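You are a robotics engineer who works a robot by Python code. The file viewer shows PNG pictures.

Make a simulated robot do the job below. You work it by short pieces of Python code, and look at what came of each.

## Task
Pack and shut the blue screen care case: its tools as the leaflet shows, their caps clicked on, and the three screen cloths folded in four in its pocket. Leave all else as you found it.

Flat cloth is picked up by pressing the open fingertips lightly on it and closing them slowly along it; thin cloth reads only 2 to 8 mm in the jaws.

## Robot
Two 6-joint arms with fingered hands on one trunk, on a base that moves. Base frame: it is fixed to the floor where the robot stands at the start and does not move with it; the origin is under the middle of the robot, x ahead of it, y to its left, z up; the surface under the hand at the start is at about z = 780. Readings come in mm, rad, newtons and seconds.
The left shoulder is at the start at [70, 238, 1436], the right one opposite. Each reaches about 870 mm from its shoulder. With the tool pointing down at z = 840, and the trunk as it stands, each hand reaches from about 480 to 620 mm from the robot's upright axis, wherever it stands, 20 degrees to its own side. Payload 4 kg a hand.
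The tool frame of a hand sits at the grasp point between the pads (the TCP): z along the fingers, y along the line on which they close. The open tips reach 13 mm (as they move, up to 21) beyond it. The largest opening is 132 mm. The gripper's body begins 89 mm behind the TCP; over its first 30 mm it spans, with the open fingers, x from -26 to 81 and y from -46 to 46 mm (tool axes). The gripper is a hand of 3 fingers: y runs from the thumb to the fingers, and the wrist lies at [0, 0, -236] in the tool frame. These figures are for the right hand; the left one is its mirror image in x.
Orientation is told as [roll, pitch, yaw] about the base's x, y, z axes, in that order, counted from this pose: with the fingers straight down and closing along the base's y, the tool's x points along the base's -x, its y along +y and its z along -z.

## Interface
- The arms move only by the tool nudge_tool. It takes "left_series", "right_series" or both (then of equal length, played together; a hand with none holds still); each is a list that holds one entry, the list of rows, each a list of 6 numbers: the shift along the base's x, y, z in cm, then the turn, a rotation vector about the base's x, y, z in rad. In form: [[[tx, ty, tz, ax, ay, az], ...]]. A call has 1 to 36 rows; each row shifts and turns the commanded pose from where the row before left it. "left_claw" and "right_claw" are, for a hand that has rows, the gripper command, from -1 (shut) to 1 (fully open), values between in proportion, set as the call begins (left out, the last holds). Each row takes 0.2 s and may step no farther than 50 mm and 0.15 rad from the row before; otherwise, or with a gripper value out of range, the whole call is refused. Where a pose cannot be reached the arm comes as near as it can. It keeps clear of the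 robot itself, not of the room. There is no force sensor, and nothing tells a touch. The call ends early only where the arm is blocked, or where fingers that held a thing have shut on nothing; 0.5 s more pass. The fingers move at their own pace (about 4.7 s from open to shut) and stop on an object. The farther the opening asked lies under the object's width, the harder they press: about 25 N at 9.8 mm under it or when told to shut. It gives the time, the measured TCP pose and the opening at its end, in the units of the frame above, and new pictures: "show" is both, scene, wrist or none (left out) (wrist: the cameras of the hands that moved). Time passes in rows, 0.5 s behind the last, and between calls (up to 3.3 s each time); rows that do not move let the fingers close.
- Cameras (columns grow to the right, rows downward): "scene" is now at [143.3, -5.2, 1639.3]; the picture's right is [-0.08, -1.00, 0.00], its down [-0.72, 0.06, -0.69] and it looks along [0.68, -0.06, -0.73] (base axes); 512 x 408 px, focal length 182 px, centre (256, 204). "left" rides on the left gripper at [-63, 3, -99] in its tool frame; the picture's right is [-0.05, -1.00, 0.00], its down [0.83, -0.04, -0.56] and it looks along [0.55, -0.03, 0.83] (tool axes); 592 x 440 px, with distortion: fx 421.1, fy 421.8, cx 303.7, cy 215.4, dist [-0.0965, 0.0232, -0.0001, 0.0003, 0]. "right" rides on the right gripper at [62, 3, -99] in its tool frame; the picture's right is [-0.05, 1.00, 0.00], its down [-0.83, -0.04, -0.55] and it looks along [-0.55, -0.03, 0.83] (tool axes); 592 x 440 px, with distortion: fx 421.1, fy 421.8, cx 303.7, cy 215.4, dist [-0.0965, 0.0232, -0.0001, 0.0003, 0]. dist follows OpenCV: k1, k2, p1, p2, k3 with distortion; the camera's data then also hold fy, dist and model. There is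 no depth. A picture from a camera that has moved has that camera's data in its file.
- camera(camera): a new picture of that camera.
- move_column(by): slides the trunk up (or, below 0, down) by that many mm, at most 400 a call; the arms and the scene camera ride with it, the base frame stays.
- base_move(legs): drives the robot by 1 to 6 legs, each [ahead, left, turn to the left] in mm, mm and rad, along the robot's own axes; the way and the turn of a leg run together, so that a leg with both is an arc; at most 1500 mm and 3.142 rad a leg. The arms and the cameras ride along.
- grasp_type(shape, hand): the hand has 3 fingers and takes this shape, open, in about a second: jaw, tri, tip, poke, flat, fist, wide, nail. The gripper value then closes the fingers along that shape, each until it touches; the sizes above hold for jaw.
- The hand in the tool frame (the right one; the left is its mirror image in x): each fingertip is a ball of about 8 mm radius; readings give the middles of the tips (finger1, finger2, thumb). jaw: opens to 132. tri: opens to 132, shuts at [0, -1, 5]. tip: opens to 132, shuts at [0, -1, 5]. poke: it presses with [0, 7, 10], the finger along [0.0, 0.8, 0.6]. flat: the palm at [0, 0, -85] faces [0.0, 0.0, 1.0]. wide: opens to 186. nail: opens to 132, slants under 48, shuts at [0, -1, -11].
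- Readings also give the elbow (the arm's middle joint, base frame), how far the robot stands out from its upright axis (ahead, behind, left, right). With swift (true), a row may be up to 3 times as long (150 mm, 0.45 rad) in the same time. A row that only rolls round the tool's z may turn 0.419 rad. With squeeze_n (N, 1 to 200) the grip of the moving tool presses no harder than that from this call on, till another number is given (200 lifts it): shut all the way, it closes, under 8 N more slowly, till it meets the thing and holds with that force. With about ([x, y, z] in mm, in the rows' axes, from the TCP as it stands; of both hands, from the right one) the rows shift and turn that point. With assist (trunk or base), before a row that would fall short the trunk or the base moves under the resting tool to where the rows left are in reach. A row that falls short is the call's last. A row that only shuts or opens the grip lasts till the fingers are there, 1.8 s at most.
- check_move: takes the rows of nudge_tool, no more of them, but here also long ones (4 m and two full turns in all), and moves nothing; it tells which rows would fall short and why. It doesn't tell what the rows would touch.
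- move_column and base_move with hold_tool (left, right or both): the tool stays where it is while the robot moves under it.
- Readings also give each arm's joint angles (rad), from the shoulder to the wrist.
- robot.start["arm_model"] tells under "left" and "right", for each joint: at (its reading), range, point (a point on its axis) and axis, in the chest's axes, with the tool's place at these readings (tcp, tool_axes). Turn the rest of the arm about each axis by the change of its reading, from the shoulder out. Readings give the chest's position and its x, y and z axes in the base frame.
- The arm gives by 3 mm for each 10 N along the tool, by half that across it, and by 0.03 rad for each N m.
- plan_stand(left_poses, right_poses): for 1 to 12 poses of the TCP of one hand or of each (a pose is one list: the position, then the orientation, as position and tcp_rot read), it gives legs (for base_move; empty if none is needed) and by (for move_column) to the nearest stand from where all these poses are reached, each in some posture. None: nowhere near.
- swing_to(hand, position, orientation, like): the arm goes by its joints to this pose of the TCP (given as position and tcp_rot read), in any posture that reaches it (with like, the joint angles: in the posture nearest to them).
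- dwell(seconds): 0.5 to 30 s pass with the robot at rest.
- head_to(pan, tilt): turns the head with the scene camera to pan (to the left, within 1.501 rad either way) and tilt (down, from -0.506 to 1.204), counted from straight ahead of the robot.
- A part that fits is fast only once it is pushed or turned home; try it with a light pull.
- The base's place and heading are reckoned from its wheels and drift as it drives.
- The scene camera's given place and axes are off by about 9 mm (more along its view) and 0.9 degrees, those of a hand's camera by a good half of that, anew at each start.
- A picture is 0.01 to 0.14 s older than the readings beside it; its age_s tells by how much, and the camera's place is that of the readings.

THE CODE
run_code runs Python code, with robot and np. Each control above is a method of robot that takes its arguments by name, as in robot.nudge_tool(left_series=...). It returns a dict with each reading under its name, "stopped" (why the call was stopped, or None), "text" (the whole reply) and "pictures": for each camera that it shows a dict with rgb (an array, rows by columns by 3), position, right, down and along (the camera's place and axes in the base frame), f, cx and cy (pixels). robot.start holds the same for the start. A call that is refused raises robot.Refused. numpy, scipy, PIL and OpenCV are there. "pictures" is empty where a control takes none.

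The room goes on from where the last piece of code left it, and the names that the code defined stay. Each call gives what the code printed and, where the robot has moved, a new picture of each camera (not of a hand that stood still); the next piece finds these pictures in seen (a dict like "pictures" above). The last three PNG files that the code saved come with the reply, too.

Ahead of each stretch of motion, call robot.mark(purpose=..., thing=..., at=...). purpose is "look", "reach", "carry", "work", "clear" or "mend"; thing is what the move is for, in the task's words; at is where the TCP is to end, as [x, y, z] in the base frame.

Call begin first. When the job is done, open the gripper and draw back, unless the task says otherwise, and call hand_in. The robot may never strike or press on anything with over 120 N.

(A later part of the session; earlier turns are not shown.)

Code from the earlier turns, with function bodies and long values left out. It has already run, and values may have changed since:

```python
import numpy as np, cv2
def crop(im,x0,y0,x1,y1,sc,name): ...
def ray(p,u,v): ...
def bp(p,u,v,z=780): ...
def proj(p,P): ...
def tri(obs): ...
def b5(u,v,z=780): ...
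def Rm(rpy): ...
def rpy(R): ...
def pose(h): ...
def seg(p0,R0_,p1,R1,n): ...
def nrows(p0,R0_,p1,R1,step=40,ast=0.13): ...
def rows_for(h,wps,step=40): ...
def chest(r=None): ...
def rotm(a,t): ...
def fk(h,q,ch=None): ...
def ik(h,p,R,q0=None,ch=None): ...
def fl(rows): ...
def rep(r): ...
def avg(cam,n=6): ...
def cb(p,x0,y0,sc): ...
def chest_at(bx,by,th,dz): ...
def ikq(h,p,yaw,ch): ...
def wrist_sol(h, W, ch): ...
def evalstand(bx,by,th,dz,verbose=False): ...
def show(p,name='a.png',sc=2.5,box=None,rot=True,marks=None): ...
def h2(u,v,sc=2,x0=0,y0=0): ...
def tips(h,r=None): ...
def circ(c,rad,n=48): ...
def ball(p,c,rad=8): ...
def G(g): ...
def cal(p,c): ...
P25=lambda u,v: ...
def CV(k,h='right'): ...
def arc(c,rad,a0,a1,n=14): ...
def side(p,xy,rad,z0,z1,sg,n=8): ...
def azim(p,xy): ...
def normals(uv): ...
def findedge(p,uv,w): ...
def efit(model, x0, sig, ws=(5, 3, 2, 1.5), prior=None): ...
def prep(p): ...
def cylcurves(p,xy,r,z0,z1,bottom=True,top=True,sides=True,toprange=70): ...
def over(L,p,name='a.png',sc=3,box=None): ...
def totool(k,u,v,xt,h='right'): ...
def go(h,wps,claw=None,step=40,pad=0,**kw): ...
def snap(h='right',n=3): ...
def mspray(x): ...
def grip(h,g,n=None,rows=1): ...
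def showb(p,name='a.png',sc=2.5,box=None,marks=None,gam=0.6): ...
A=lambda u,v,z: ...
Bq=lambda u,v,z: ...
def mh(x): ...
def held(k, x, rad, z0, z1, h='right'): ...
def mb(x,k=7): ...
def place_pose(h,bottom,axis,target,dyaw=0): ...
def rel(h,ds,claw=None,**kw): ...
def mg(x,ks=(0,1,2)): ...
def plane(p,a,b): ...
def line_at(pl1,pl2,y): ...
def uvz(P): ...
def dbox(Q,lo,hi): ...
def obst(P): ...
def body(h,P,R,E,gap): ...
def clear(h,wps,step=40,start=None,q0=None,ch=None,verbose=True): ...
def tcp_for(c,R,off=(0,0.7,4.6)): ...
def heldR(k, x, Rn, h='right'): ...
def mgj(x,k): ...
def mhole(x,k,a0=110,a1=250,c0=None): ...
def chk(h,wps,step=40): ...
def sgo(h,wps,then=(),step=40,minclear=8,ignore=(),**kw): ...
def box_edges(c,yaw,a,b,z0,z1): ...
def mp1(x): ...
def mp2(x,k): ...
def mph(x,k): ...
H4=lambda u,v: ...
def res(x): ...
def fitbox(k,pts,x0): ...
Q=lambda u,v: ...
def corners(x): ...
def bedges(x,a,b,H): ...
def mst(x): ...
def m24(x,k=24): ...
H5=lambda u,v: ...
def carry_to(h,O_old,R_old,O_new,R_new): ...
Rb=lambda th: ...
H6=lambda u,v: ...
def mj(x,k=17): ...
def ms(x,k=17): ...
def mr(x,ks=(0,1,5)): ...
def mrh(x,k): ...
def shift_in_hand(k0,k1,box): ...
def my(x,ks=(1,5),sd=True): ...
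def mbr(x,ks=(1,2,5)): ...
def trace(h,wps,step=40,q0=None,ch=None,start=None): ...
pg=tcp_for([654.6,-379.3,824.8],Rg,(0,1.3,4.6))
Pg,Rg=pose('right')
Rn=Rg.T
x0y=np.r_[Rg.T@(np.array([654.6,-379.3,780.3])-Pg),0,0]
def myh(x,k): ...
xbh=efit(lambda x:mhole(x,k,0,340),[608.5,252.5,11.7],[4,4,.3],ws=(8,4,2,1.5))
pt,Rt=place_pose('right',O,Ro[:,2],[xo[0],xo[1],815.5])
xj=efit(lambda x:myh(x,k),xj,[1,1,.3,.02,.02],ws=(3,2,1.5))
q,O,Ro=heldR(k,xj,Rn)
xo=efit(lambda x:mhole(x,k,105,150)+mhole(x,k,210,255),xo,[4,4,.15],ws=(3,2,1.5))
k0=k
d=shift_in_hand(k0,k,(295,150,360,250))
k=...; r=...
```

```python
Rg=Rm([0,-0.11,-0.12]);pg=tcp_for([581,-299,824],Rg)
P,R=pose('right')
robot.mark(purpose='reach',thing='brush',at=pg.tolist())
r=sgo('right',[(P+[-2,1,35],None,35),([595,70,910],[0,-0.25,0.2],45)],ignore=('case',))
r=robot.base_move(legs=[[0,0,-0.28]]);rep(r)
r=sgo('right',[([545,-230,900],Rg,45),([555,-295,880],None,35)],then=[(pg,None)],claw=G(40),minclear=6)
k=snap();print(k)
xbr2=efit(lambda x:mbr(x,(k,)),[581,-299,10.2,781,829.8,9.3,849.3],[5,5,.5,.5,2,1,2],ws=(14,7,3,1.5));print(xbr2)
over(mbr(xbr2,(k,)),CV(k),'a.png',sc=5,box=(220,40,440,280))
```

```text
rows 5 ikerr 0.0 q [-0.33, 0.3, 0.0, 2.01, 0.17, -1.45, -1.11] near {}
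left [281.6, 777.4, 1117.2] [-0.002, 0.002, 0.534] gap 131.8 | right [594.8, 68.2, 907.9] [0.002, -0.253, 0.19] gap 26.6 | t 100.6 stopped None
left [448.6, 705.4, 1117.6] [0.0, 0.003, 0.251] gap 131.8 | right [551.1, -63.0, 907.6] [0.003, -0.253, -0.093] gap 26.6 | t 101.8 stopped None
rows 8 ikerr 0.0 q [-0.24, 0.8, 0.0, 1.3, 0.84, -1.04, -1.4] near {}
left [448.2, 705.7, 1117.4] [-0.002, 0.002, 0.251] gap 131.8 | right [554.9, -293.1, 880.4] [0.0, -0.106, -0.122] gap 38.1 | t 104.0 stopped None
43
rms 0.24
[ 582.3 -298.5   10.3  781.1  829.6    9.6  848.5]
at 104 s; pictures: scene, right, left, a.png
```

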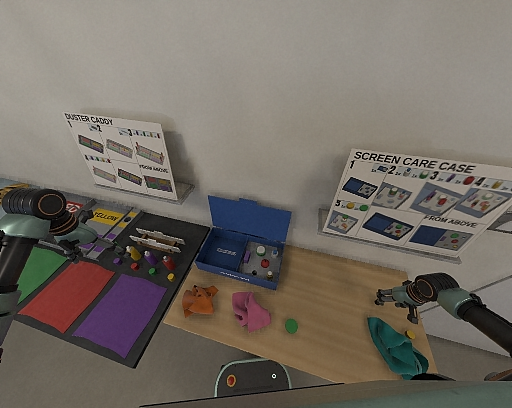

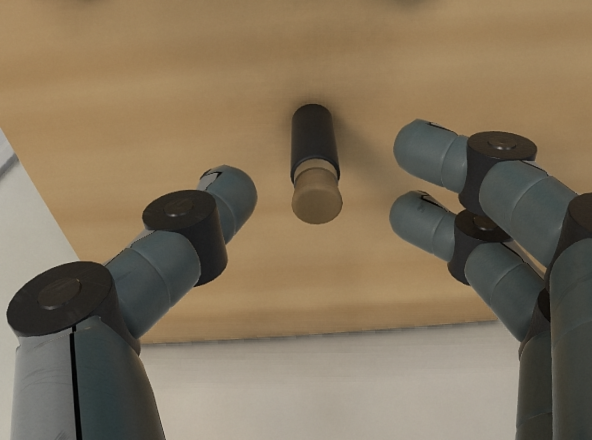

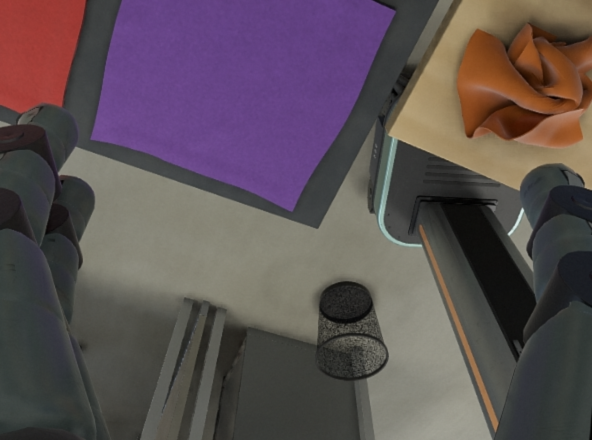

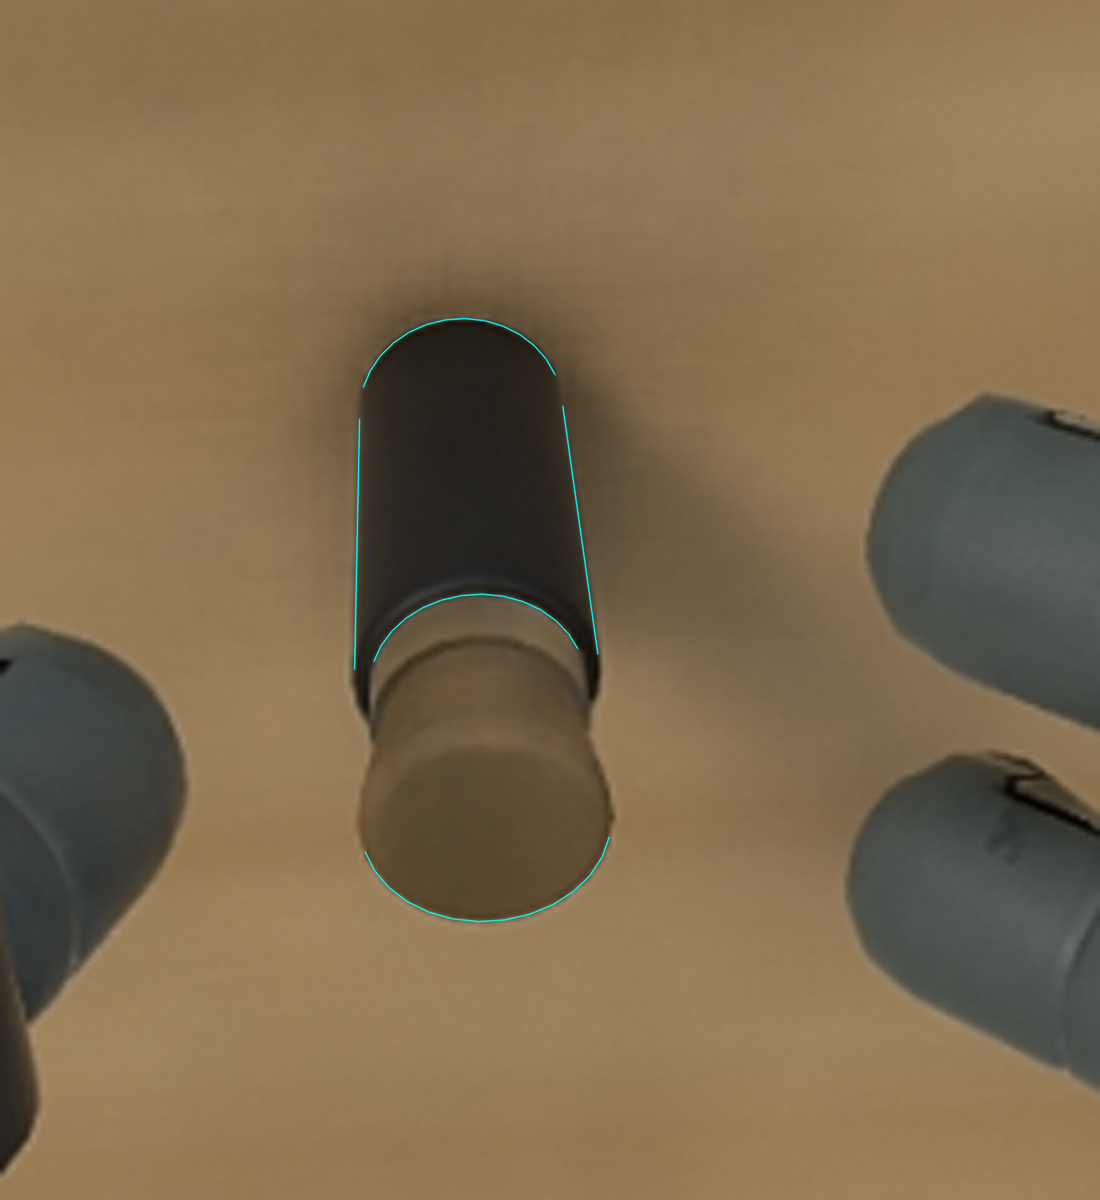

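```python
pg=tcp_for([582.3,-298.5,824],Rg,(-0.5,1.6,4.6))
r=sgo('right',[(pg+[-6,0,22],Rg,20),(pg,None,11)],minclear=6,pad=1)
r=grip('right',-1,6)
k=snap();print(k);show(CV(k),'b.png',sc=2)
Pg,Rg=pose('right');Rn=Rg.T;x0y=np.r_[Rg.T@(np.array([582.3,-298.5,781.1])-Pg),0,0]
assert 8<r['right_finger_gap']<22
robot.mark(purpose='carry',thing='brush',at=[608,253,835])
r=sgo('right',[(Pg+[-5,1,15],None,20),([555,-270,895],None,35),([560,-50,925],[0,-0.11,-0.25],48)],minclear=6)
r=robot.base_move(legs=[[0,0,0.30]]);rep(r)
r=sgo('right',[([606,230,922],[0,-0.11,0.05],45),([608,252,905],None,22),([608,252,880],None,25)],then=[([608,252,834],None)],ignore=('case',))
k=snap();print(k,r['right_fingertips'])
def mbh(x,k):
    q,O,Ro=heldR(k,x,Rn);a=azim(q,[0,0])
    return [(q,arc([0,0,0],10.3,a+115,a+245)),(q,side(q,[0,0],10.3,2,30,-1)),(q,side(q,[0,0],10.3,2,24,1)),(q,arc([0,0,48.5],9.0,a+120,a+240)),(q,arc([0,0,67.4],9.6,a-75,a+75))]
xj=efit(lambda x:mbh(x,k),x0y,[2,2,.5,.05,.05],ws=(8,4,2,1.5))
q,O,Ro=heldR(k,xj,Rn);print(xj-x0y,'bottom',O,'axis',np.degrees(Ro[:2,2]))
showb(CV(k),sc=2.5,marks=[circ([608.6,253.2,811.5],11.7)]+[O+c@Ro.T for q_,c in mbh(xj,k)],gam=0.7)
```

```text
rows 5 ikerr 0.0 q [-0.24, 0.79, 0.0, 1.3, 0.84, -1.04, -1.4] near {}
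left [448.1, 705.8, 1117.4] [-0.002, 0.002, 0.251] gap 131.8 | right [580.3, -299.7, 829.1] [0.003, -0.115, -0.122] gap 38.1 | t 105.7 stopped None
left [448.2, 705.9, 1117.3] [-0.002, 0.002, 0.251] gap 131.8 | right [580.5, -300.0, 829.3] [0.002, -0.113, -0.115] gap 11.5 | t 107.0 stopped None
[[12.5, 14.4, 5.1], [-11.5, 16.3, 4.0], [0.1, -14.0, 3.6]]
44
rows 8 ikerr 0.0 q [-0.18, 0.26, 0.0, 1.96, 0.2, -1.68, -0.98] near {}
left [448.1, 706.7, 1116.9] [-0.002, 0.002, 0.251] gap 131.8 | right [560.4, -50.6, 924.8] [-0.002, -0.115, -0.246] gap 12.2 | t 109.8 stopped None
left [270.3, 780.6, 1117.1] [-0.002, 0.002, 0.553] gap 131.8 | right [602.5, 90.7, 924.3] [-0.002, -0.113, 0.054] gap 12.2 | t 111.3 stopped None
rows 9 ikerr 0.0 q [0.12, -0.18, 0.0, 1.36, -0.24, -1.39, -1.02] near {'case': (12, 8, 6)}
Traceback (most recent call last):
  File "code76", line 11, in <module>
    r=sgo('right',[([606,230,922],[0,-0.11,0.05],45),([608,252,905],None,22),([608,252,880],None,25)],then=[([608,252,834],None)],ignore=('case',))
  File "code37", line 8, in sgo
    if 'every row is in reach' not in t or bad: raise RuntimeError('NOT MOVED: '+t+str(bad))
                                                ^^^^^^^^^^^^^^^^^^^^^^^^^^^^^^^^^^^^^^^^^^^^
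RuntimeError: NOT MOVED: right hand would fall short: row 6 (row 6: the arm would meet the robot's body; short by 11.0 mm and 0.0 rad; another posture of the arm reaches the last pose; with assist the robot looks for a place from which the rows are in reach){}
at 111 s; pictures: scene, right, left, b.png
```

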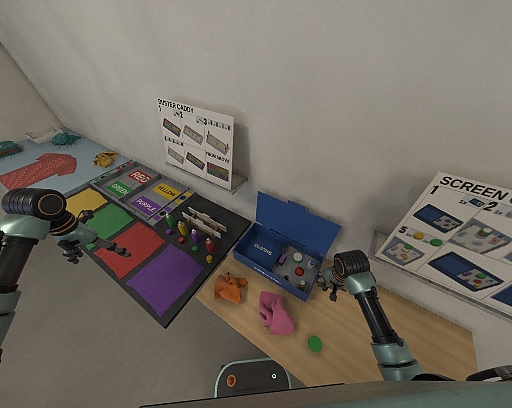

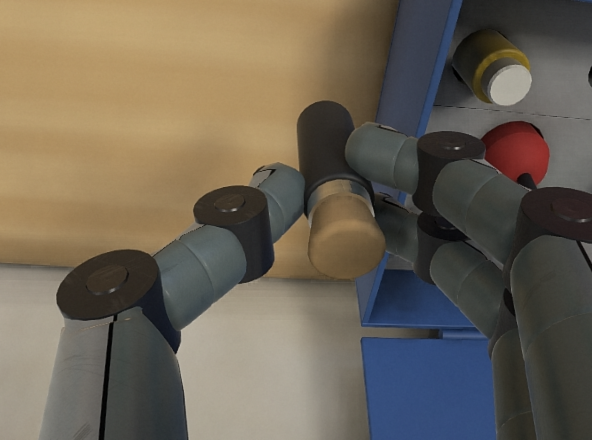

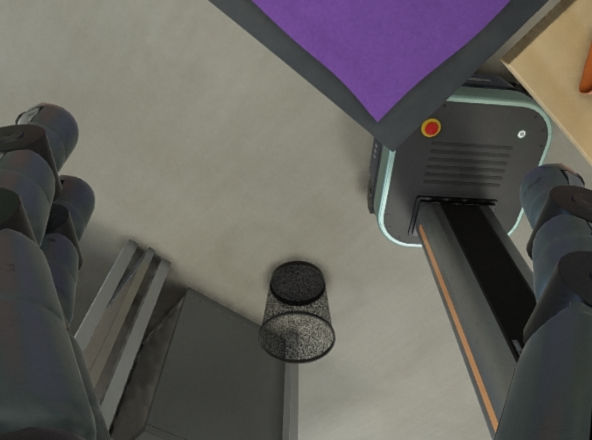

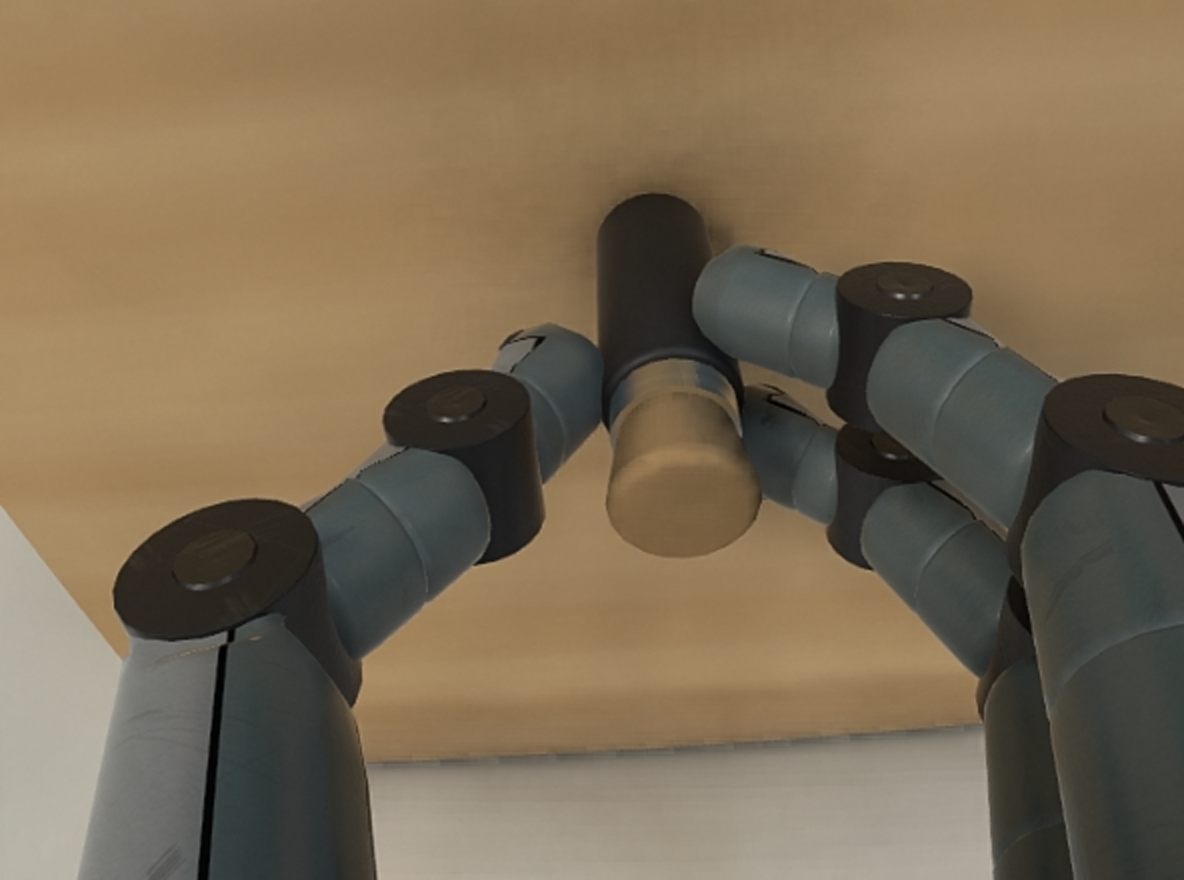

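```python
k=snap();print(k,r['right_fingertips'])
def mbh(x,k):
    q,O,Ro=heldR(k,x,Rn);a=azim(q,[0,0])
    return [(q,arc([0,0,0],10.3,a+115,a+245)),(q,side(q,[0,0],10.3,2,30,-1)),(q,side(q,[0,0],10.3,2,14,1)),(q,arc([0,0,48.5],9.0,a+120,a+240)),(q,arc([0,0,67.4],9.6,a-75,a+75))]
xj=efit(lambda x:mbh(x,k),x0y,[2,2,.5,.05,.05],ws=(8,4,2,1.5))
q,O,Ro=heldR(k,xj,Rn);print(xj-x0y,'bottom',O,'axis',np.degrees(Ro[:2,2]))
showb(CV(k),sc=2.5,marks=[circ([603.2,181.1,811.5],14.7)]+[O+c@Ro.T for q_,c in mbh(xj,k)],gam=0.7)
def mys(x,k):
    p=CV(k);a=azim(p,x[:2]);return [(p,arc([*x[:2],x[2]],9.9,a+110,a+250)),(p,arc([*x[:2],x[2]+9.4],9.9,a-75,a+75))]
print('yellow shoulder',efit(lambda x:mys(x,k)+mys(x,42),[603,181,835],[3,3,4]))
for dy in(0.0,0.1,0.2):
    pt,Rt=place_pose('right',O,Ro[:,2],[608.6,253.5,815.5],dyaw=dy)
    print(dy,pt,rpy(Rt)*57.3,chk('right',[(pt+[-1,-35,56],Rt,45),(pt+[0,-3,30],None,22),(pt,None,15),(pt-[0,0,28],None)])[:150])
```

```text
45 [[12.5, 14.4, 5.1], [-11.5, 16.3, 4.0], [0.1, -14.0, 3.6]]
rms 0.57
[-1.7  0.5 -0.3 -0.  -0. ] bottom [605.6  92.8 876.6] axis [-1.3  2.1]
rms 1.05
yellow shoulder [600.2 179.5 836.9]
0.0 [606.5 249.6 863.1] [ 2.1 -5.3  2.9] every row is in reach
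0.1 [606.9 249.4 863.1] [ 2.1 -5.3  8.6] every row is in reach
0.2 [607.4 249.3 863.1] [ 2.1 -5.3 14.3] every row is in reach
at 111 s; pictures: scene, a.png
```

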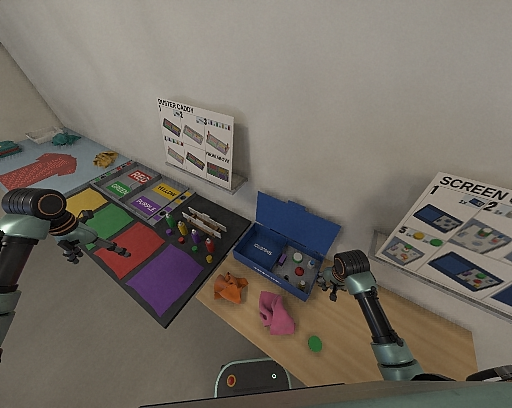

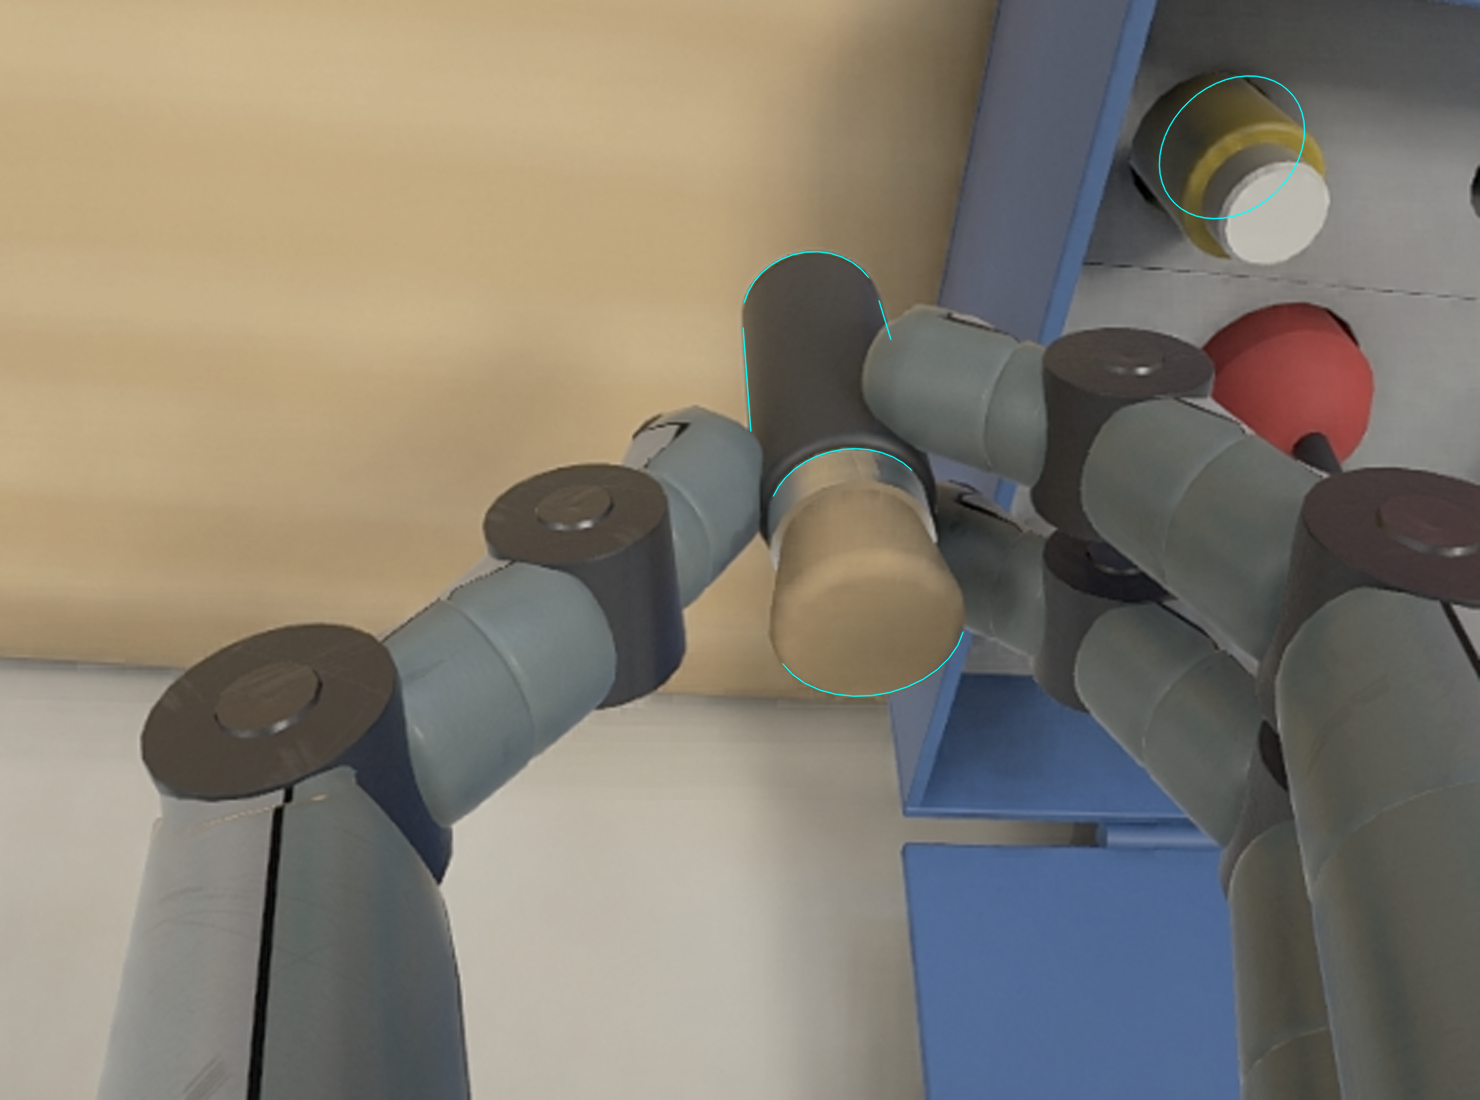

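```python
pt,Rt=place_pose('right',O,Ro[:,2],[609,249.3,823],dyaw=0.03)
r=sgo('right',[(pt+[-1,-35,49],Rt,45),(pt+[0,-3,22],None,22),(pt,None,11)],then=[(pt-[0,0,36],None)],ignore=('case',),pad=1)
k=snap();print(k,r['right_fingertips'])
xj=efit(lambda x:mbh(x,k),xj,[1,1,.3,.02,.02],ws=(3,2,1.5))
q,O,Ro=heldR(k,xj,Rn);print('bottom',O,'axis',np.degrees(Ro[:2,2]))
xo=efit(lambda x:mhole(x,k,90,270),[609,249.3,11.7],[4,4,.15],ws=(6,3,1.5));print('hole',xo)
showb(CV(k),sc=6,box=(230,30,430,200),marks=[circ([*xo[:2],811.5],xo[2])]+[O+c@Ro.T for q_,c in mbh(xj,k)],gam=0.7)
```

```text
rows 9 ikerr 0.0 q [0.1, -0.14, 0.0, 1.39, -0.16, -1.4, -1.07] near {'case': (12, 8, 8)}
left [269.5, 781.3, 1116.8] [-0.003, 0.002, 0.553] gap 131.8 | right [606.1, 245.7, 870.8] [0.035, -0.096, 0.075] gap 12.2 | t 113.6 stopped None
46 [[12.5, 14.4, 5.1], [-11.5, 16.3, 4.0], [0.1, -14.0, 3.6]]
rms 0.45
bottom [607.8 249.7 823.3] axis [ 0.1 -0.6]
rms 0.26
hole [607.6 246.8  11.8]
at 114 s; pictures: scene, right, a.png
```

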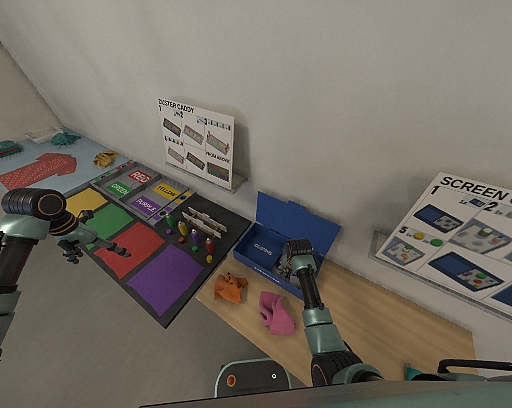

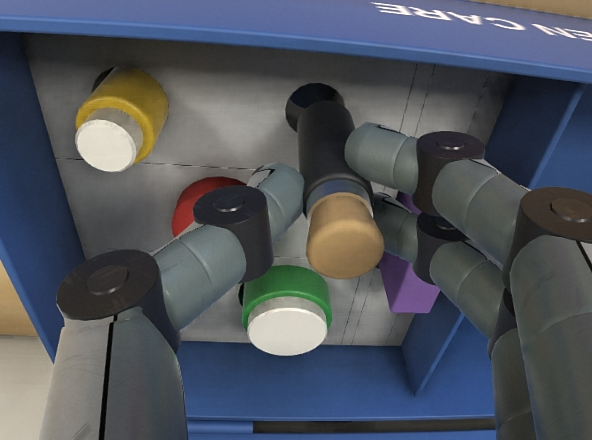

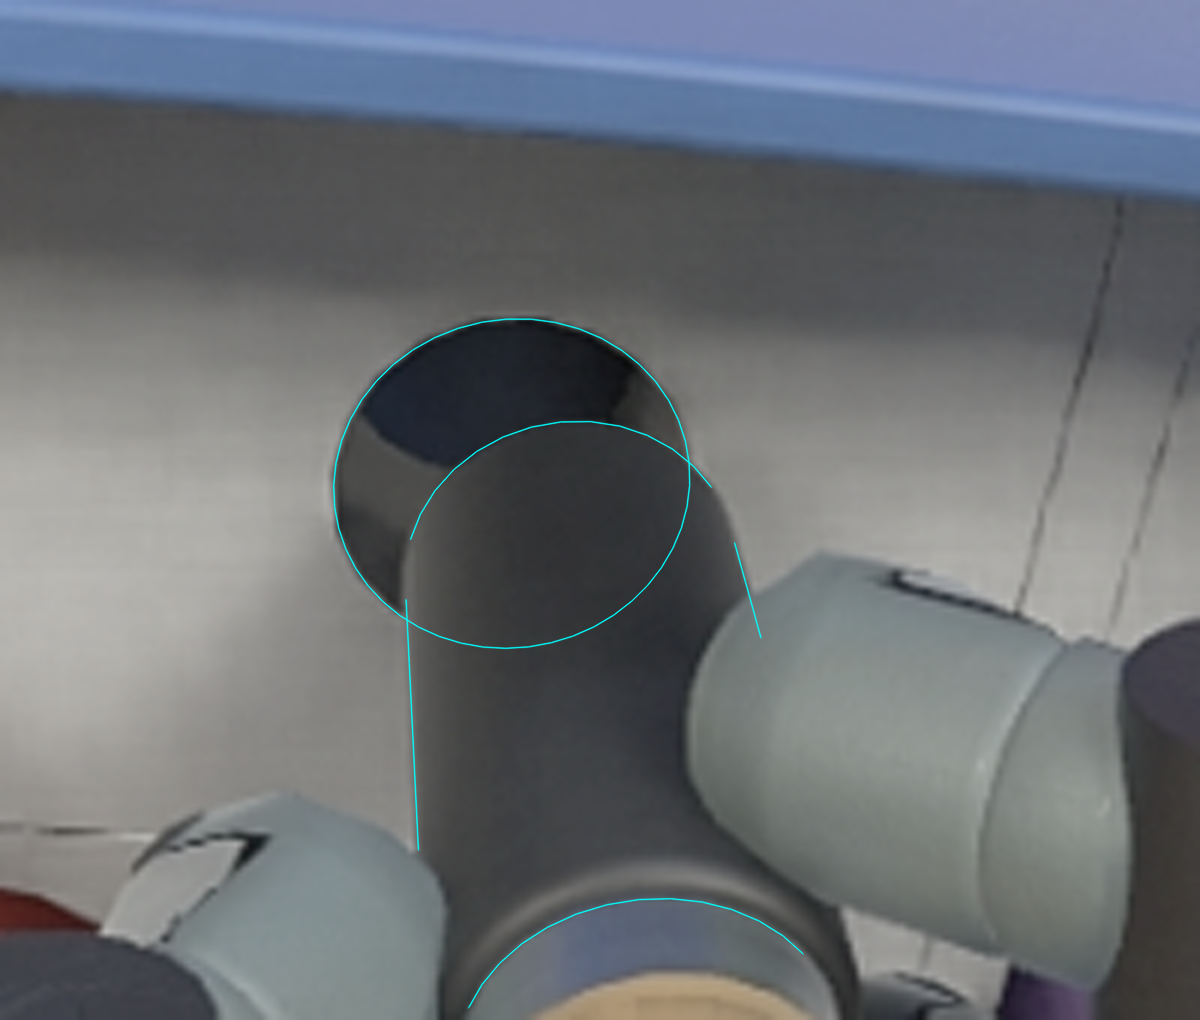

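```python
k0=k
r=rel('right',[[-0.2,-2.8,-4],[0,0,-3.5],[0,0,-3],[0,0,-3],[0,0,-4.5]])
k=snap();d=shift_in_hand(k0,k,(305,170,390,280));print(d,r['right_fingertips'])
showb(CV(k),'b.png',sc=2,gam=0.7)
if np.abs(d).max()<=2:
    r=rel('right',[[0,0,-10],[0,0,-8]])
    robot.mark(purpose='clear',thing='brush',at=[600,240,890])
    r=grip('right',G(28));k=snap();print(k)
```

```text
left [269.5, 781.3, 1116.7] [-0.003, 0.002, 0.553] gap 131.8 | right [606.4, 242.9, 852.9] [0.035, -0.094, 0.075] gap 10.6 | t 115.1 stopped None
[-4 -1] [[12.3, 14.0, 6.2], [-11.5, 16.3, 4.0], [-0.4, -15.3, 5.2]]
at 115 s; pictures: scene, right, b.png
```

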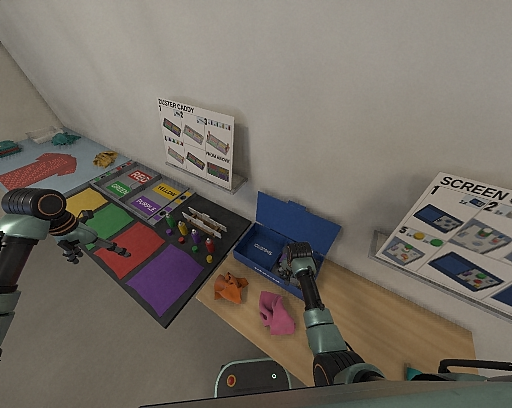

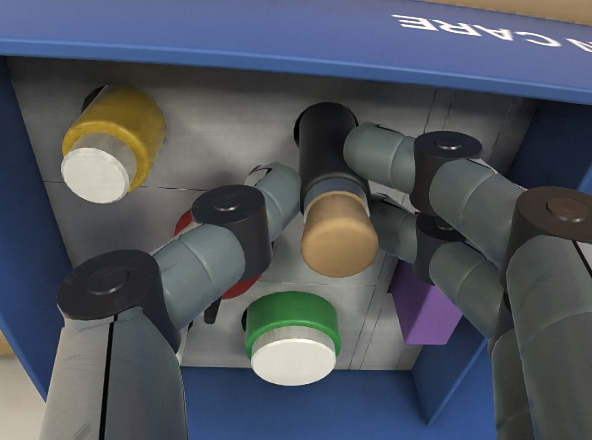

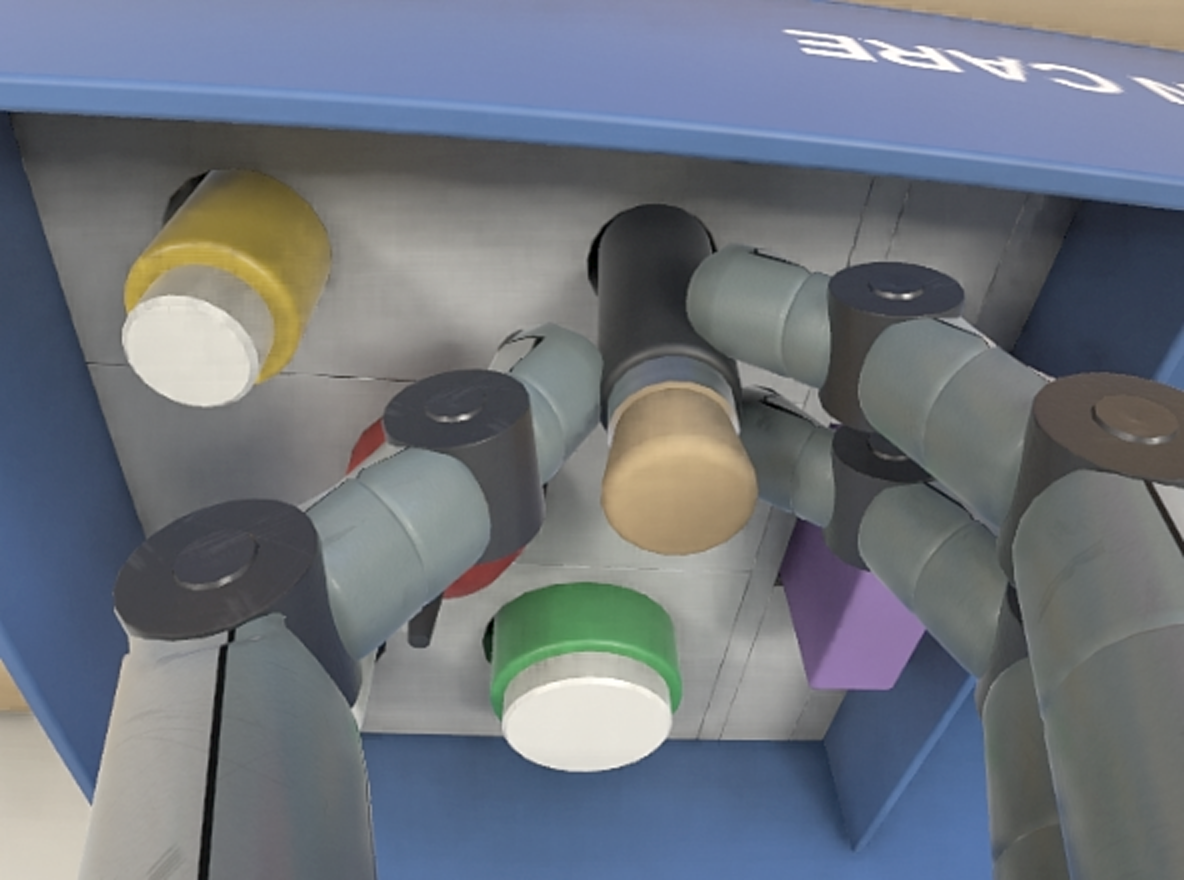

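```python
r=rel('right',[[0,0.4,-9],[0,0,-8]])
robot.mark(purpose='clear',thing='brush',at=[600,240,890])
r=grip('right',G(28));k=snap();print(k)
def mgc(x,k):
    p=CV(k);return cylcurves(p,x[:2],x[2],x[3],x[4],sides=False)+[(p,arc([*x[:2],x[4]],x[2],azim(p,x[:2])+110,azim(p,x[:2])+250))]
xgc=efit(lambda x:mgc(x,18)+mgc(x,19),[430,68,24,779.5,794],[8,8,2,.5,4],ws=(10,5,3,1.5));print('green cap',xgc)
over(mgc(xgc,18),CV(18),'a.png',sc=8,box=(220,195,320,275))
xyc=efit(lambda x:mgc(x,5),[479.6,-388.6,14,779.5,794],[8,8,2,.3,4],ws=(8,5,3,1.5));print('yellow cap',xyc)
over(mgc(xyc,5),CV(5),'b.png',sc=8,box=(40,170,140,260))
```

```text
left [269.7, 781.2, 1116.8] [-0.003, 0.002, 0.553] gap 131.8 | right [606.5, 243.7, 835.4] [0.033, -0.094, 0.075] gap 11.5 | t 116.0 stopped None
left [269.6, 781.3, 1116.8] [-0.002, 0.002, 0.553] gap 131.8 | right [606.1, 243.3, 836.0] [0.035, -0.096, 0.075] gap 27.2 | t 117.2 stopped None
[[11.8, 21.8, 6.1], [-11.7, 21.8, 5.6], [-0.1, -22.5, 4.6]]
48
rms 0.43
green cap [430.   65.4  24.2 779.6 793.2]
rms 0.27
yellow cap [ 479.8 -388.8   13.4  779.5  796.9]
at 117 s; pictures: scene, right, a.png, b.png
```

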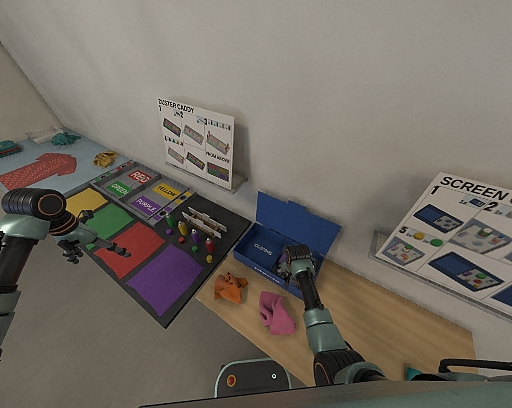

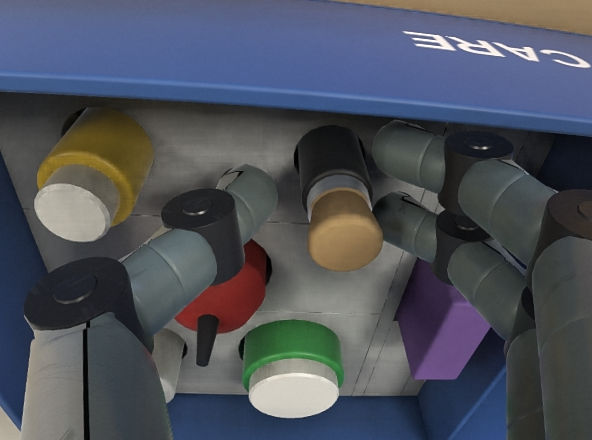

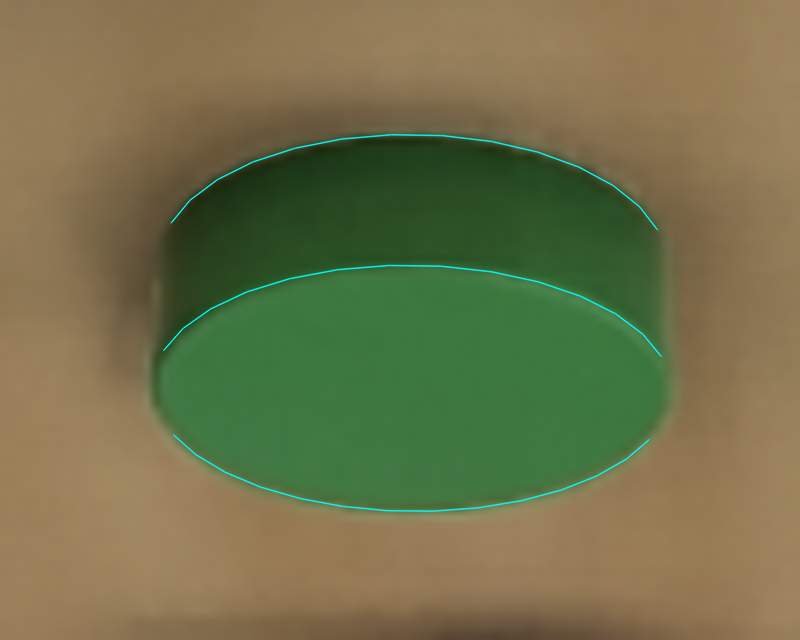

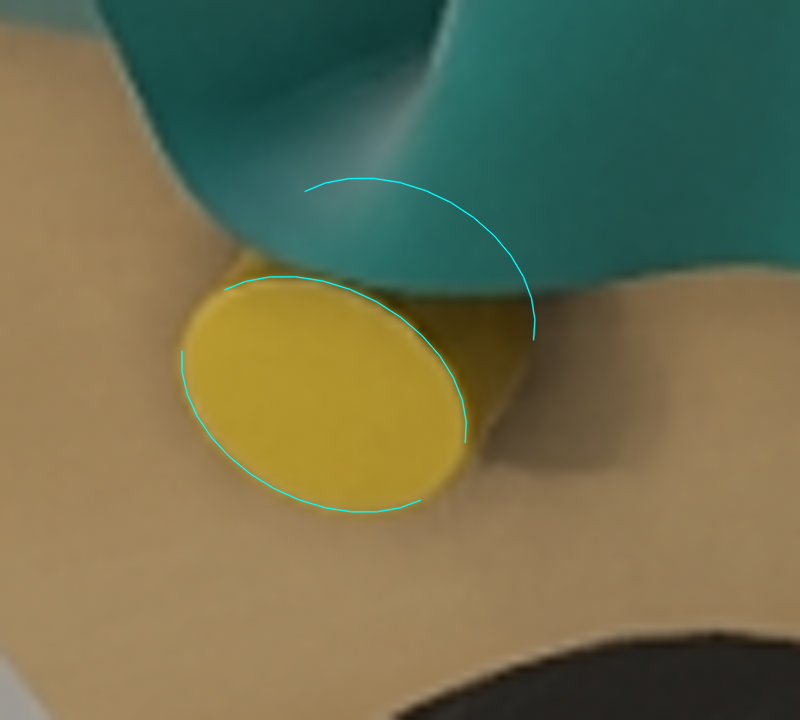

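```python
P,R=pose('right')
robot.mark(purpose='reach',thing='yellow cap',at=[480,-389,796])
r=sgo('right',[(P+[-1,-1,40],None,22),([595,190,905],None,45),([570,20,905],[0,-0.05,0.15],48)],ignore=('case',))
r=robot.base_move(legs=[[0,0,-0.38]]);rep(r)
r=sgo('right',[([470,-330,890],[0,0,-0.2],45),([472,-388,865],None,35)],then=[([480,-389,796],None)],claw=G(44),minclear=6)
k=snap();print(k)
def mtop(x,k):
    p=CV(k);return [(p,arc([*x[:2],x[3]],x[2],0,350,30))]
xyc=efit(lambda x:mtop(x,k),[480,-389,13.6,796],[8,8,.3,3],ws=(14,7,3,1.5));print('yellow cap',xyc)
over(mtop(xyc,k),CV(k),'a.png',sc=2.5)
```

```text
rows 8 ikerr 0.0 q [-0.39, 0.55, 0.0, 2.0, 0.47, -1.52, -0.95] near {}
left [270.0, 779.4, 1117.8] [0.0, 0.0, 0.553] gap 131.8 | right [570.9, 19.0, 905.0] [0.002, -0.052, 0.157] gap 27.5 | t 119.2 stopped None
left [490.3, 678.9, 1116.9] [-0.002, 0.002, 0.173] gap 131.8 | right [487.2, -138.8, 905.4] [0.0, -0.052, -0.223] gap 27.5 | t 120.9 stopped None
rows 9 ikerr 0.0 q [-0.26, 0.82, 0.0, 1.07, 0.99, -1.0, -1.62] near {}
left [490.5, 677.7, 1117.4] [-0.002, 0.002, 0.173] gap 131.8 | right [472.3, -387.5, 865.7] [0.002, -0.004, -0.204] gap 43.2 | t 123.4 stopped None
49
rms 0.61
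yellow cap [ 480.7 -389.5   13.6  796. ]
at 123 s; pictures: scene, right, left, a.png
```

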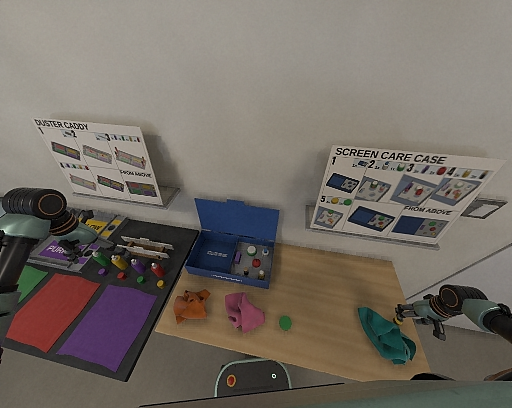

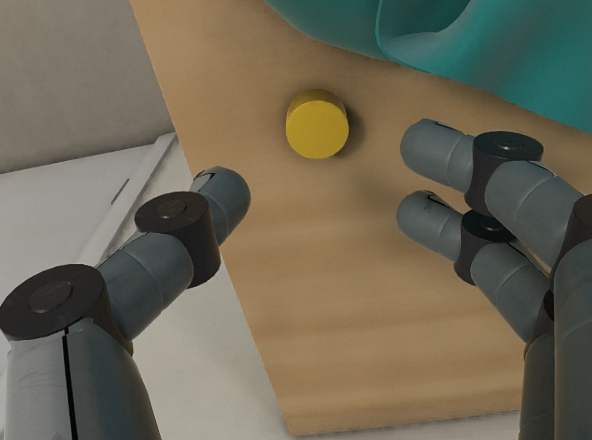

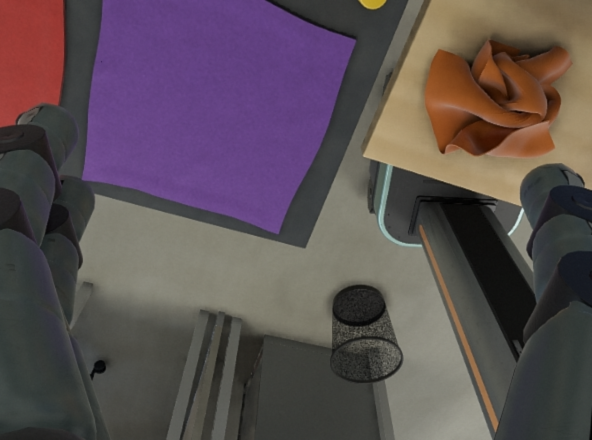

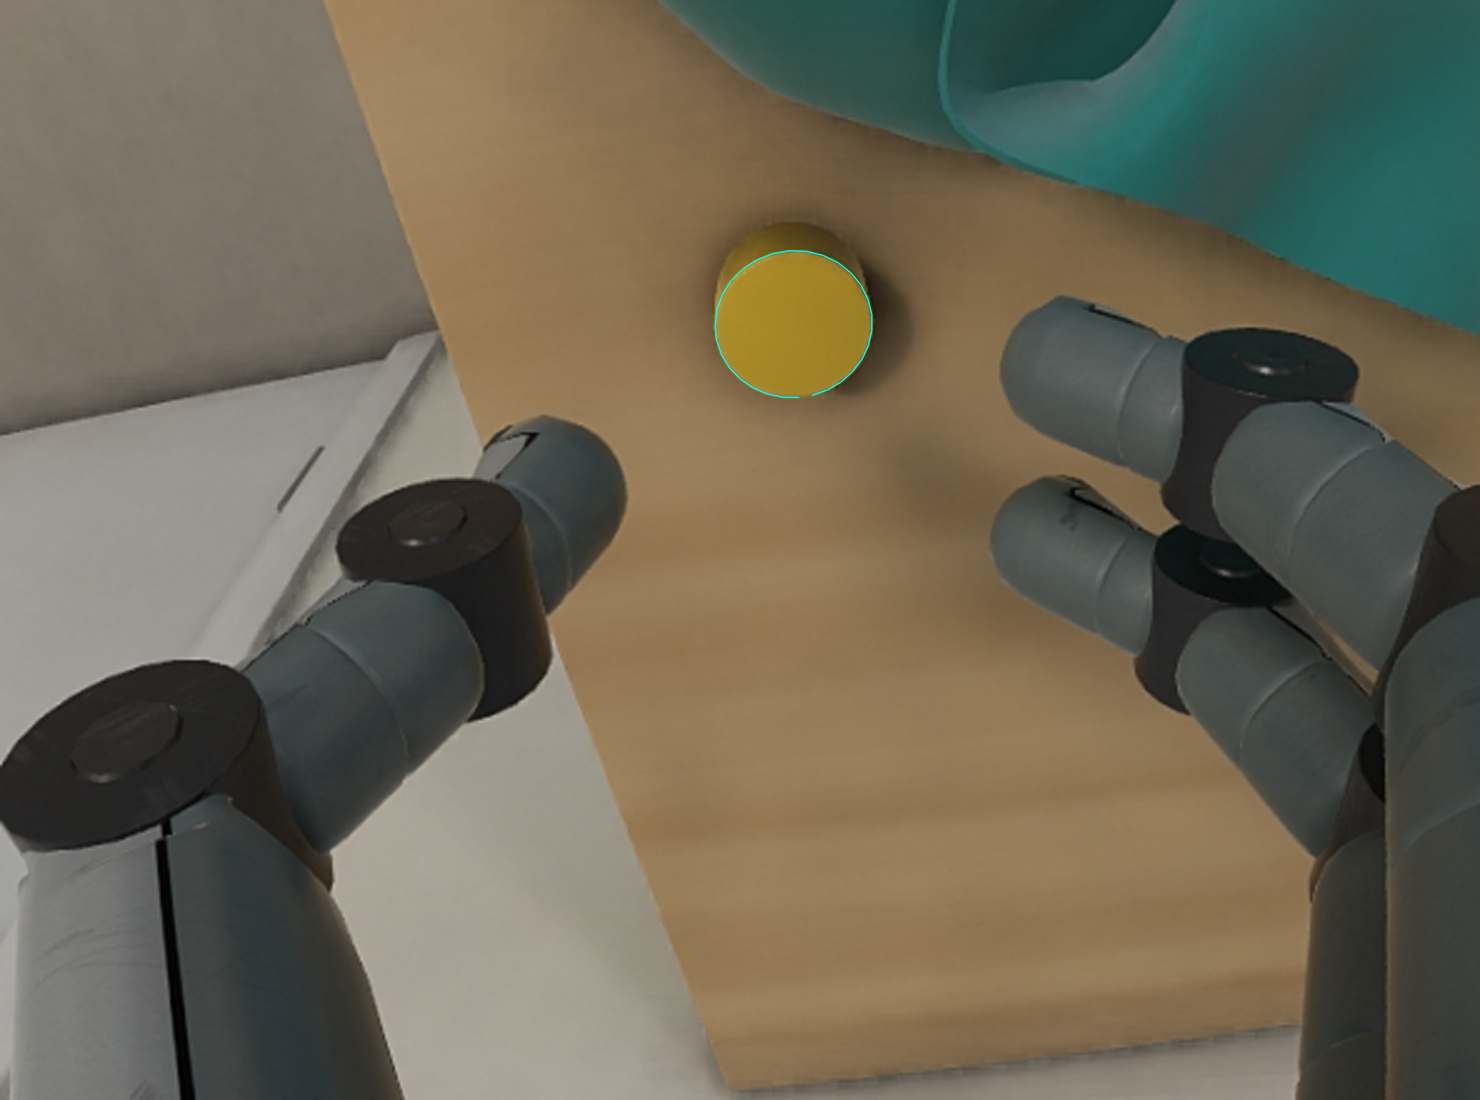

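```python
xyc=efit(lambda x:mgc(x,k),[480.7,-389.5,13.6,779.8,796],[3,3,.5,.3,3],ws=(4,2,1.5));print('yellow cap',xyc)
Rg=Rm([0,0,-0.38]);pg=tcp_for([xyc[0],xyc[1],790.8],Rg,(0,1.3,4.8))
r=sgo('right',[(pg+[-1,0,22],Rg,24),(pg,None,11)],minclear=6,pad=1,claw=G(40))
r=grip('right',-1,20)
k=snap();print(k);show(CV(k),'b.png',sc=2)
Pg,Rg=pose('right');Rn=Rg.T;x0y=np.r_[Rg.T@(np.array([xyc[0],xyc[1],779.8])-Pg),0,0]
assert 14<r['right_finger_gap']<28
robot.mark(purpose='carry',thing='yellow cap',at=[603,178,855])
r=sgo('right',[(Pg+[0,0,15],None,20),([495,-370,860],None,35),([540,-120,900],[0,0,-0.35],48)],minclear=6)
r=robot.base_move(legs=[[0,0,0.38]]);rep(r)
r=sgo('right',[([595,150,900],[0,0,0.02],42),([600,176,888],None,25)],then=[([603,177.5,850],None)],ignore=('case',),pad=1)
k=snap();print(k,r['right_fingertips'])
HC=xyc[4]-779.8
def mych(x,k):
    q,O,Ro=heldR(k,x,Rn);a=azim(q,[0,0])
    return [(q,arc([0,0,0],xyc[2],a+130,a+245)),(q,arc([0,0,HC],xyc[2],a-85,a+85)),(q,arc([0,0,HC],xyc[2],a+110,a+250))]
xj=efit(lambda x:mych(x,k),x0y,[2,2,.7,.04,.04])
q,O,Ro=heldR(k,xj,Rn);print(xj-x0y,'bottom',O,'axis',np.degrees(Ro[:2,2]))
showb(CV(k),sc=2.5,marks=[circ([603,178,845],9.9)]+[O+c@Ro.T for q_,c in mych(xj,k)],gam=0.7)
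```

```text
rms 0.48
yellow cap [ 480.8 -389.6   13.6  779.8  795.9]
rows 6 ikerr 0.0 q [-0.26, 0.82, 0.0, 1.07, 0.99, -1.0, -1.44] near {}
left [490.7, 678.0, 1117.2] [-0.002, 0.002, 0.173] gap 131.8 | right [479.7, -390.7, 795.5] [-0.002, 0.003, -0.379] gap 40.0 | t 124.9 stopped None
left [490.6, 677.8, 1117.4] [-0.002, 0.002, 0.173] gap 131.8 | right [479.3, -390.8, 795.8] [-0.003, 0.003, -0.379] gap 19.5 | t 126.4 stopped None
[[11.5, 17.7, 4.9], [-11.9, 17.8, 5.0], [0.0, -17.3, 3.6]]
50
rows 9 ikerr 0.0 q [-0.15, 0.4, 0.0, 1.81, 0.39, -1.65, -0.95] near {}
left [490.5, 678.6, 1117.0] [-0.002, 0.002, 0.173] gap 131.8 | right [540.4, -119.9, 899.5] [0.002, 0.005, -0.347] gap 18.6 | t 129.4 stopped None
left [266.5, 782.3, 1116.7] [-0.005, 0.0, 0.557] gap 131.8 | right [612.5, 60.8, 899.7] [-0.002, 0.005, 0.037] gap 18.6 | t 130.8 stopped None
rows 6 ikerr 0.0 q [0.04, 0.01, 0.0, 1.53, 0.01, -1.57, -1.03] near {}
left [267.8, 782.0, 1116.7] [-0.004, 0.002, 0.557] gap 131.8 | right [600.5, 175.6, 887.6] [0.002, 0.002, 0.023] gap 18.6 | t 132.3 stopped None
51 [[12.9, 17.1, 4.1], [-11.9, 17.8, 5.0], [0.0, -17.3, 3.6]]
rms 0.54
[-0.3  0.2 -0.1 -0.   0. ] bottom [601.6 177.6 871.7] axis [0.3 0.7]
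at 132 s; pictures: scene, right, left, b.png, a.png
```

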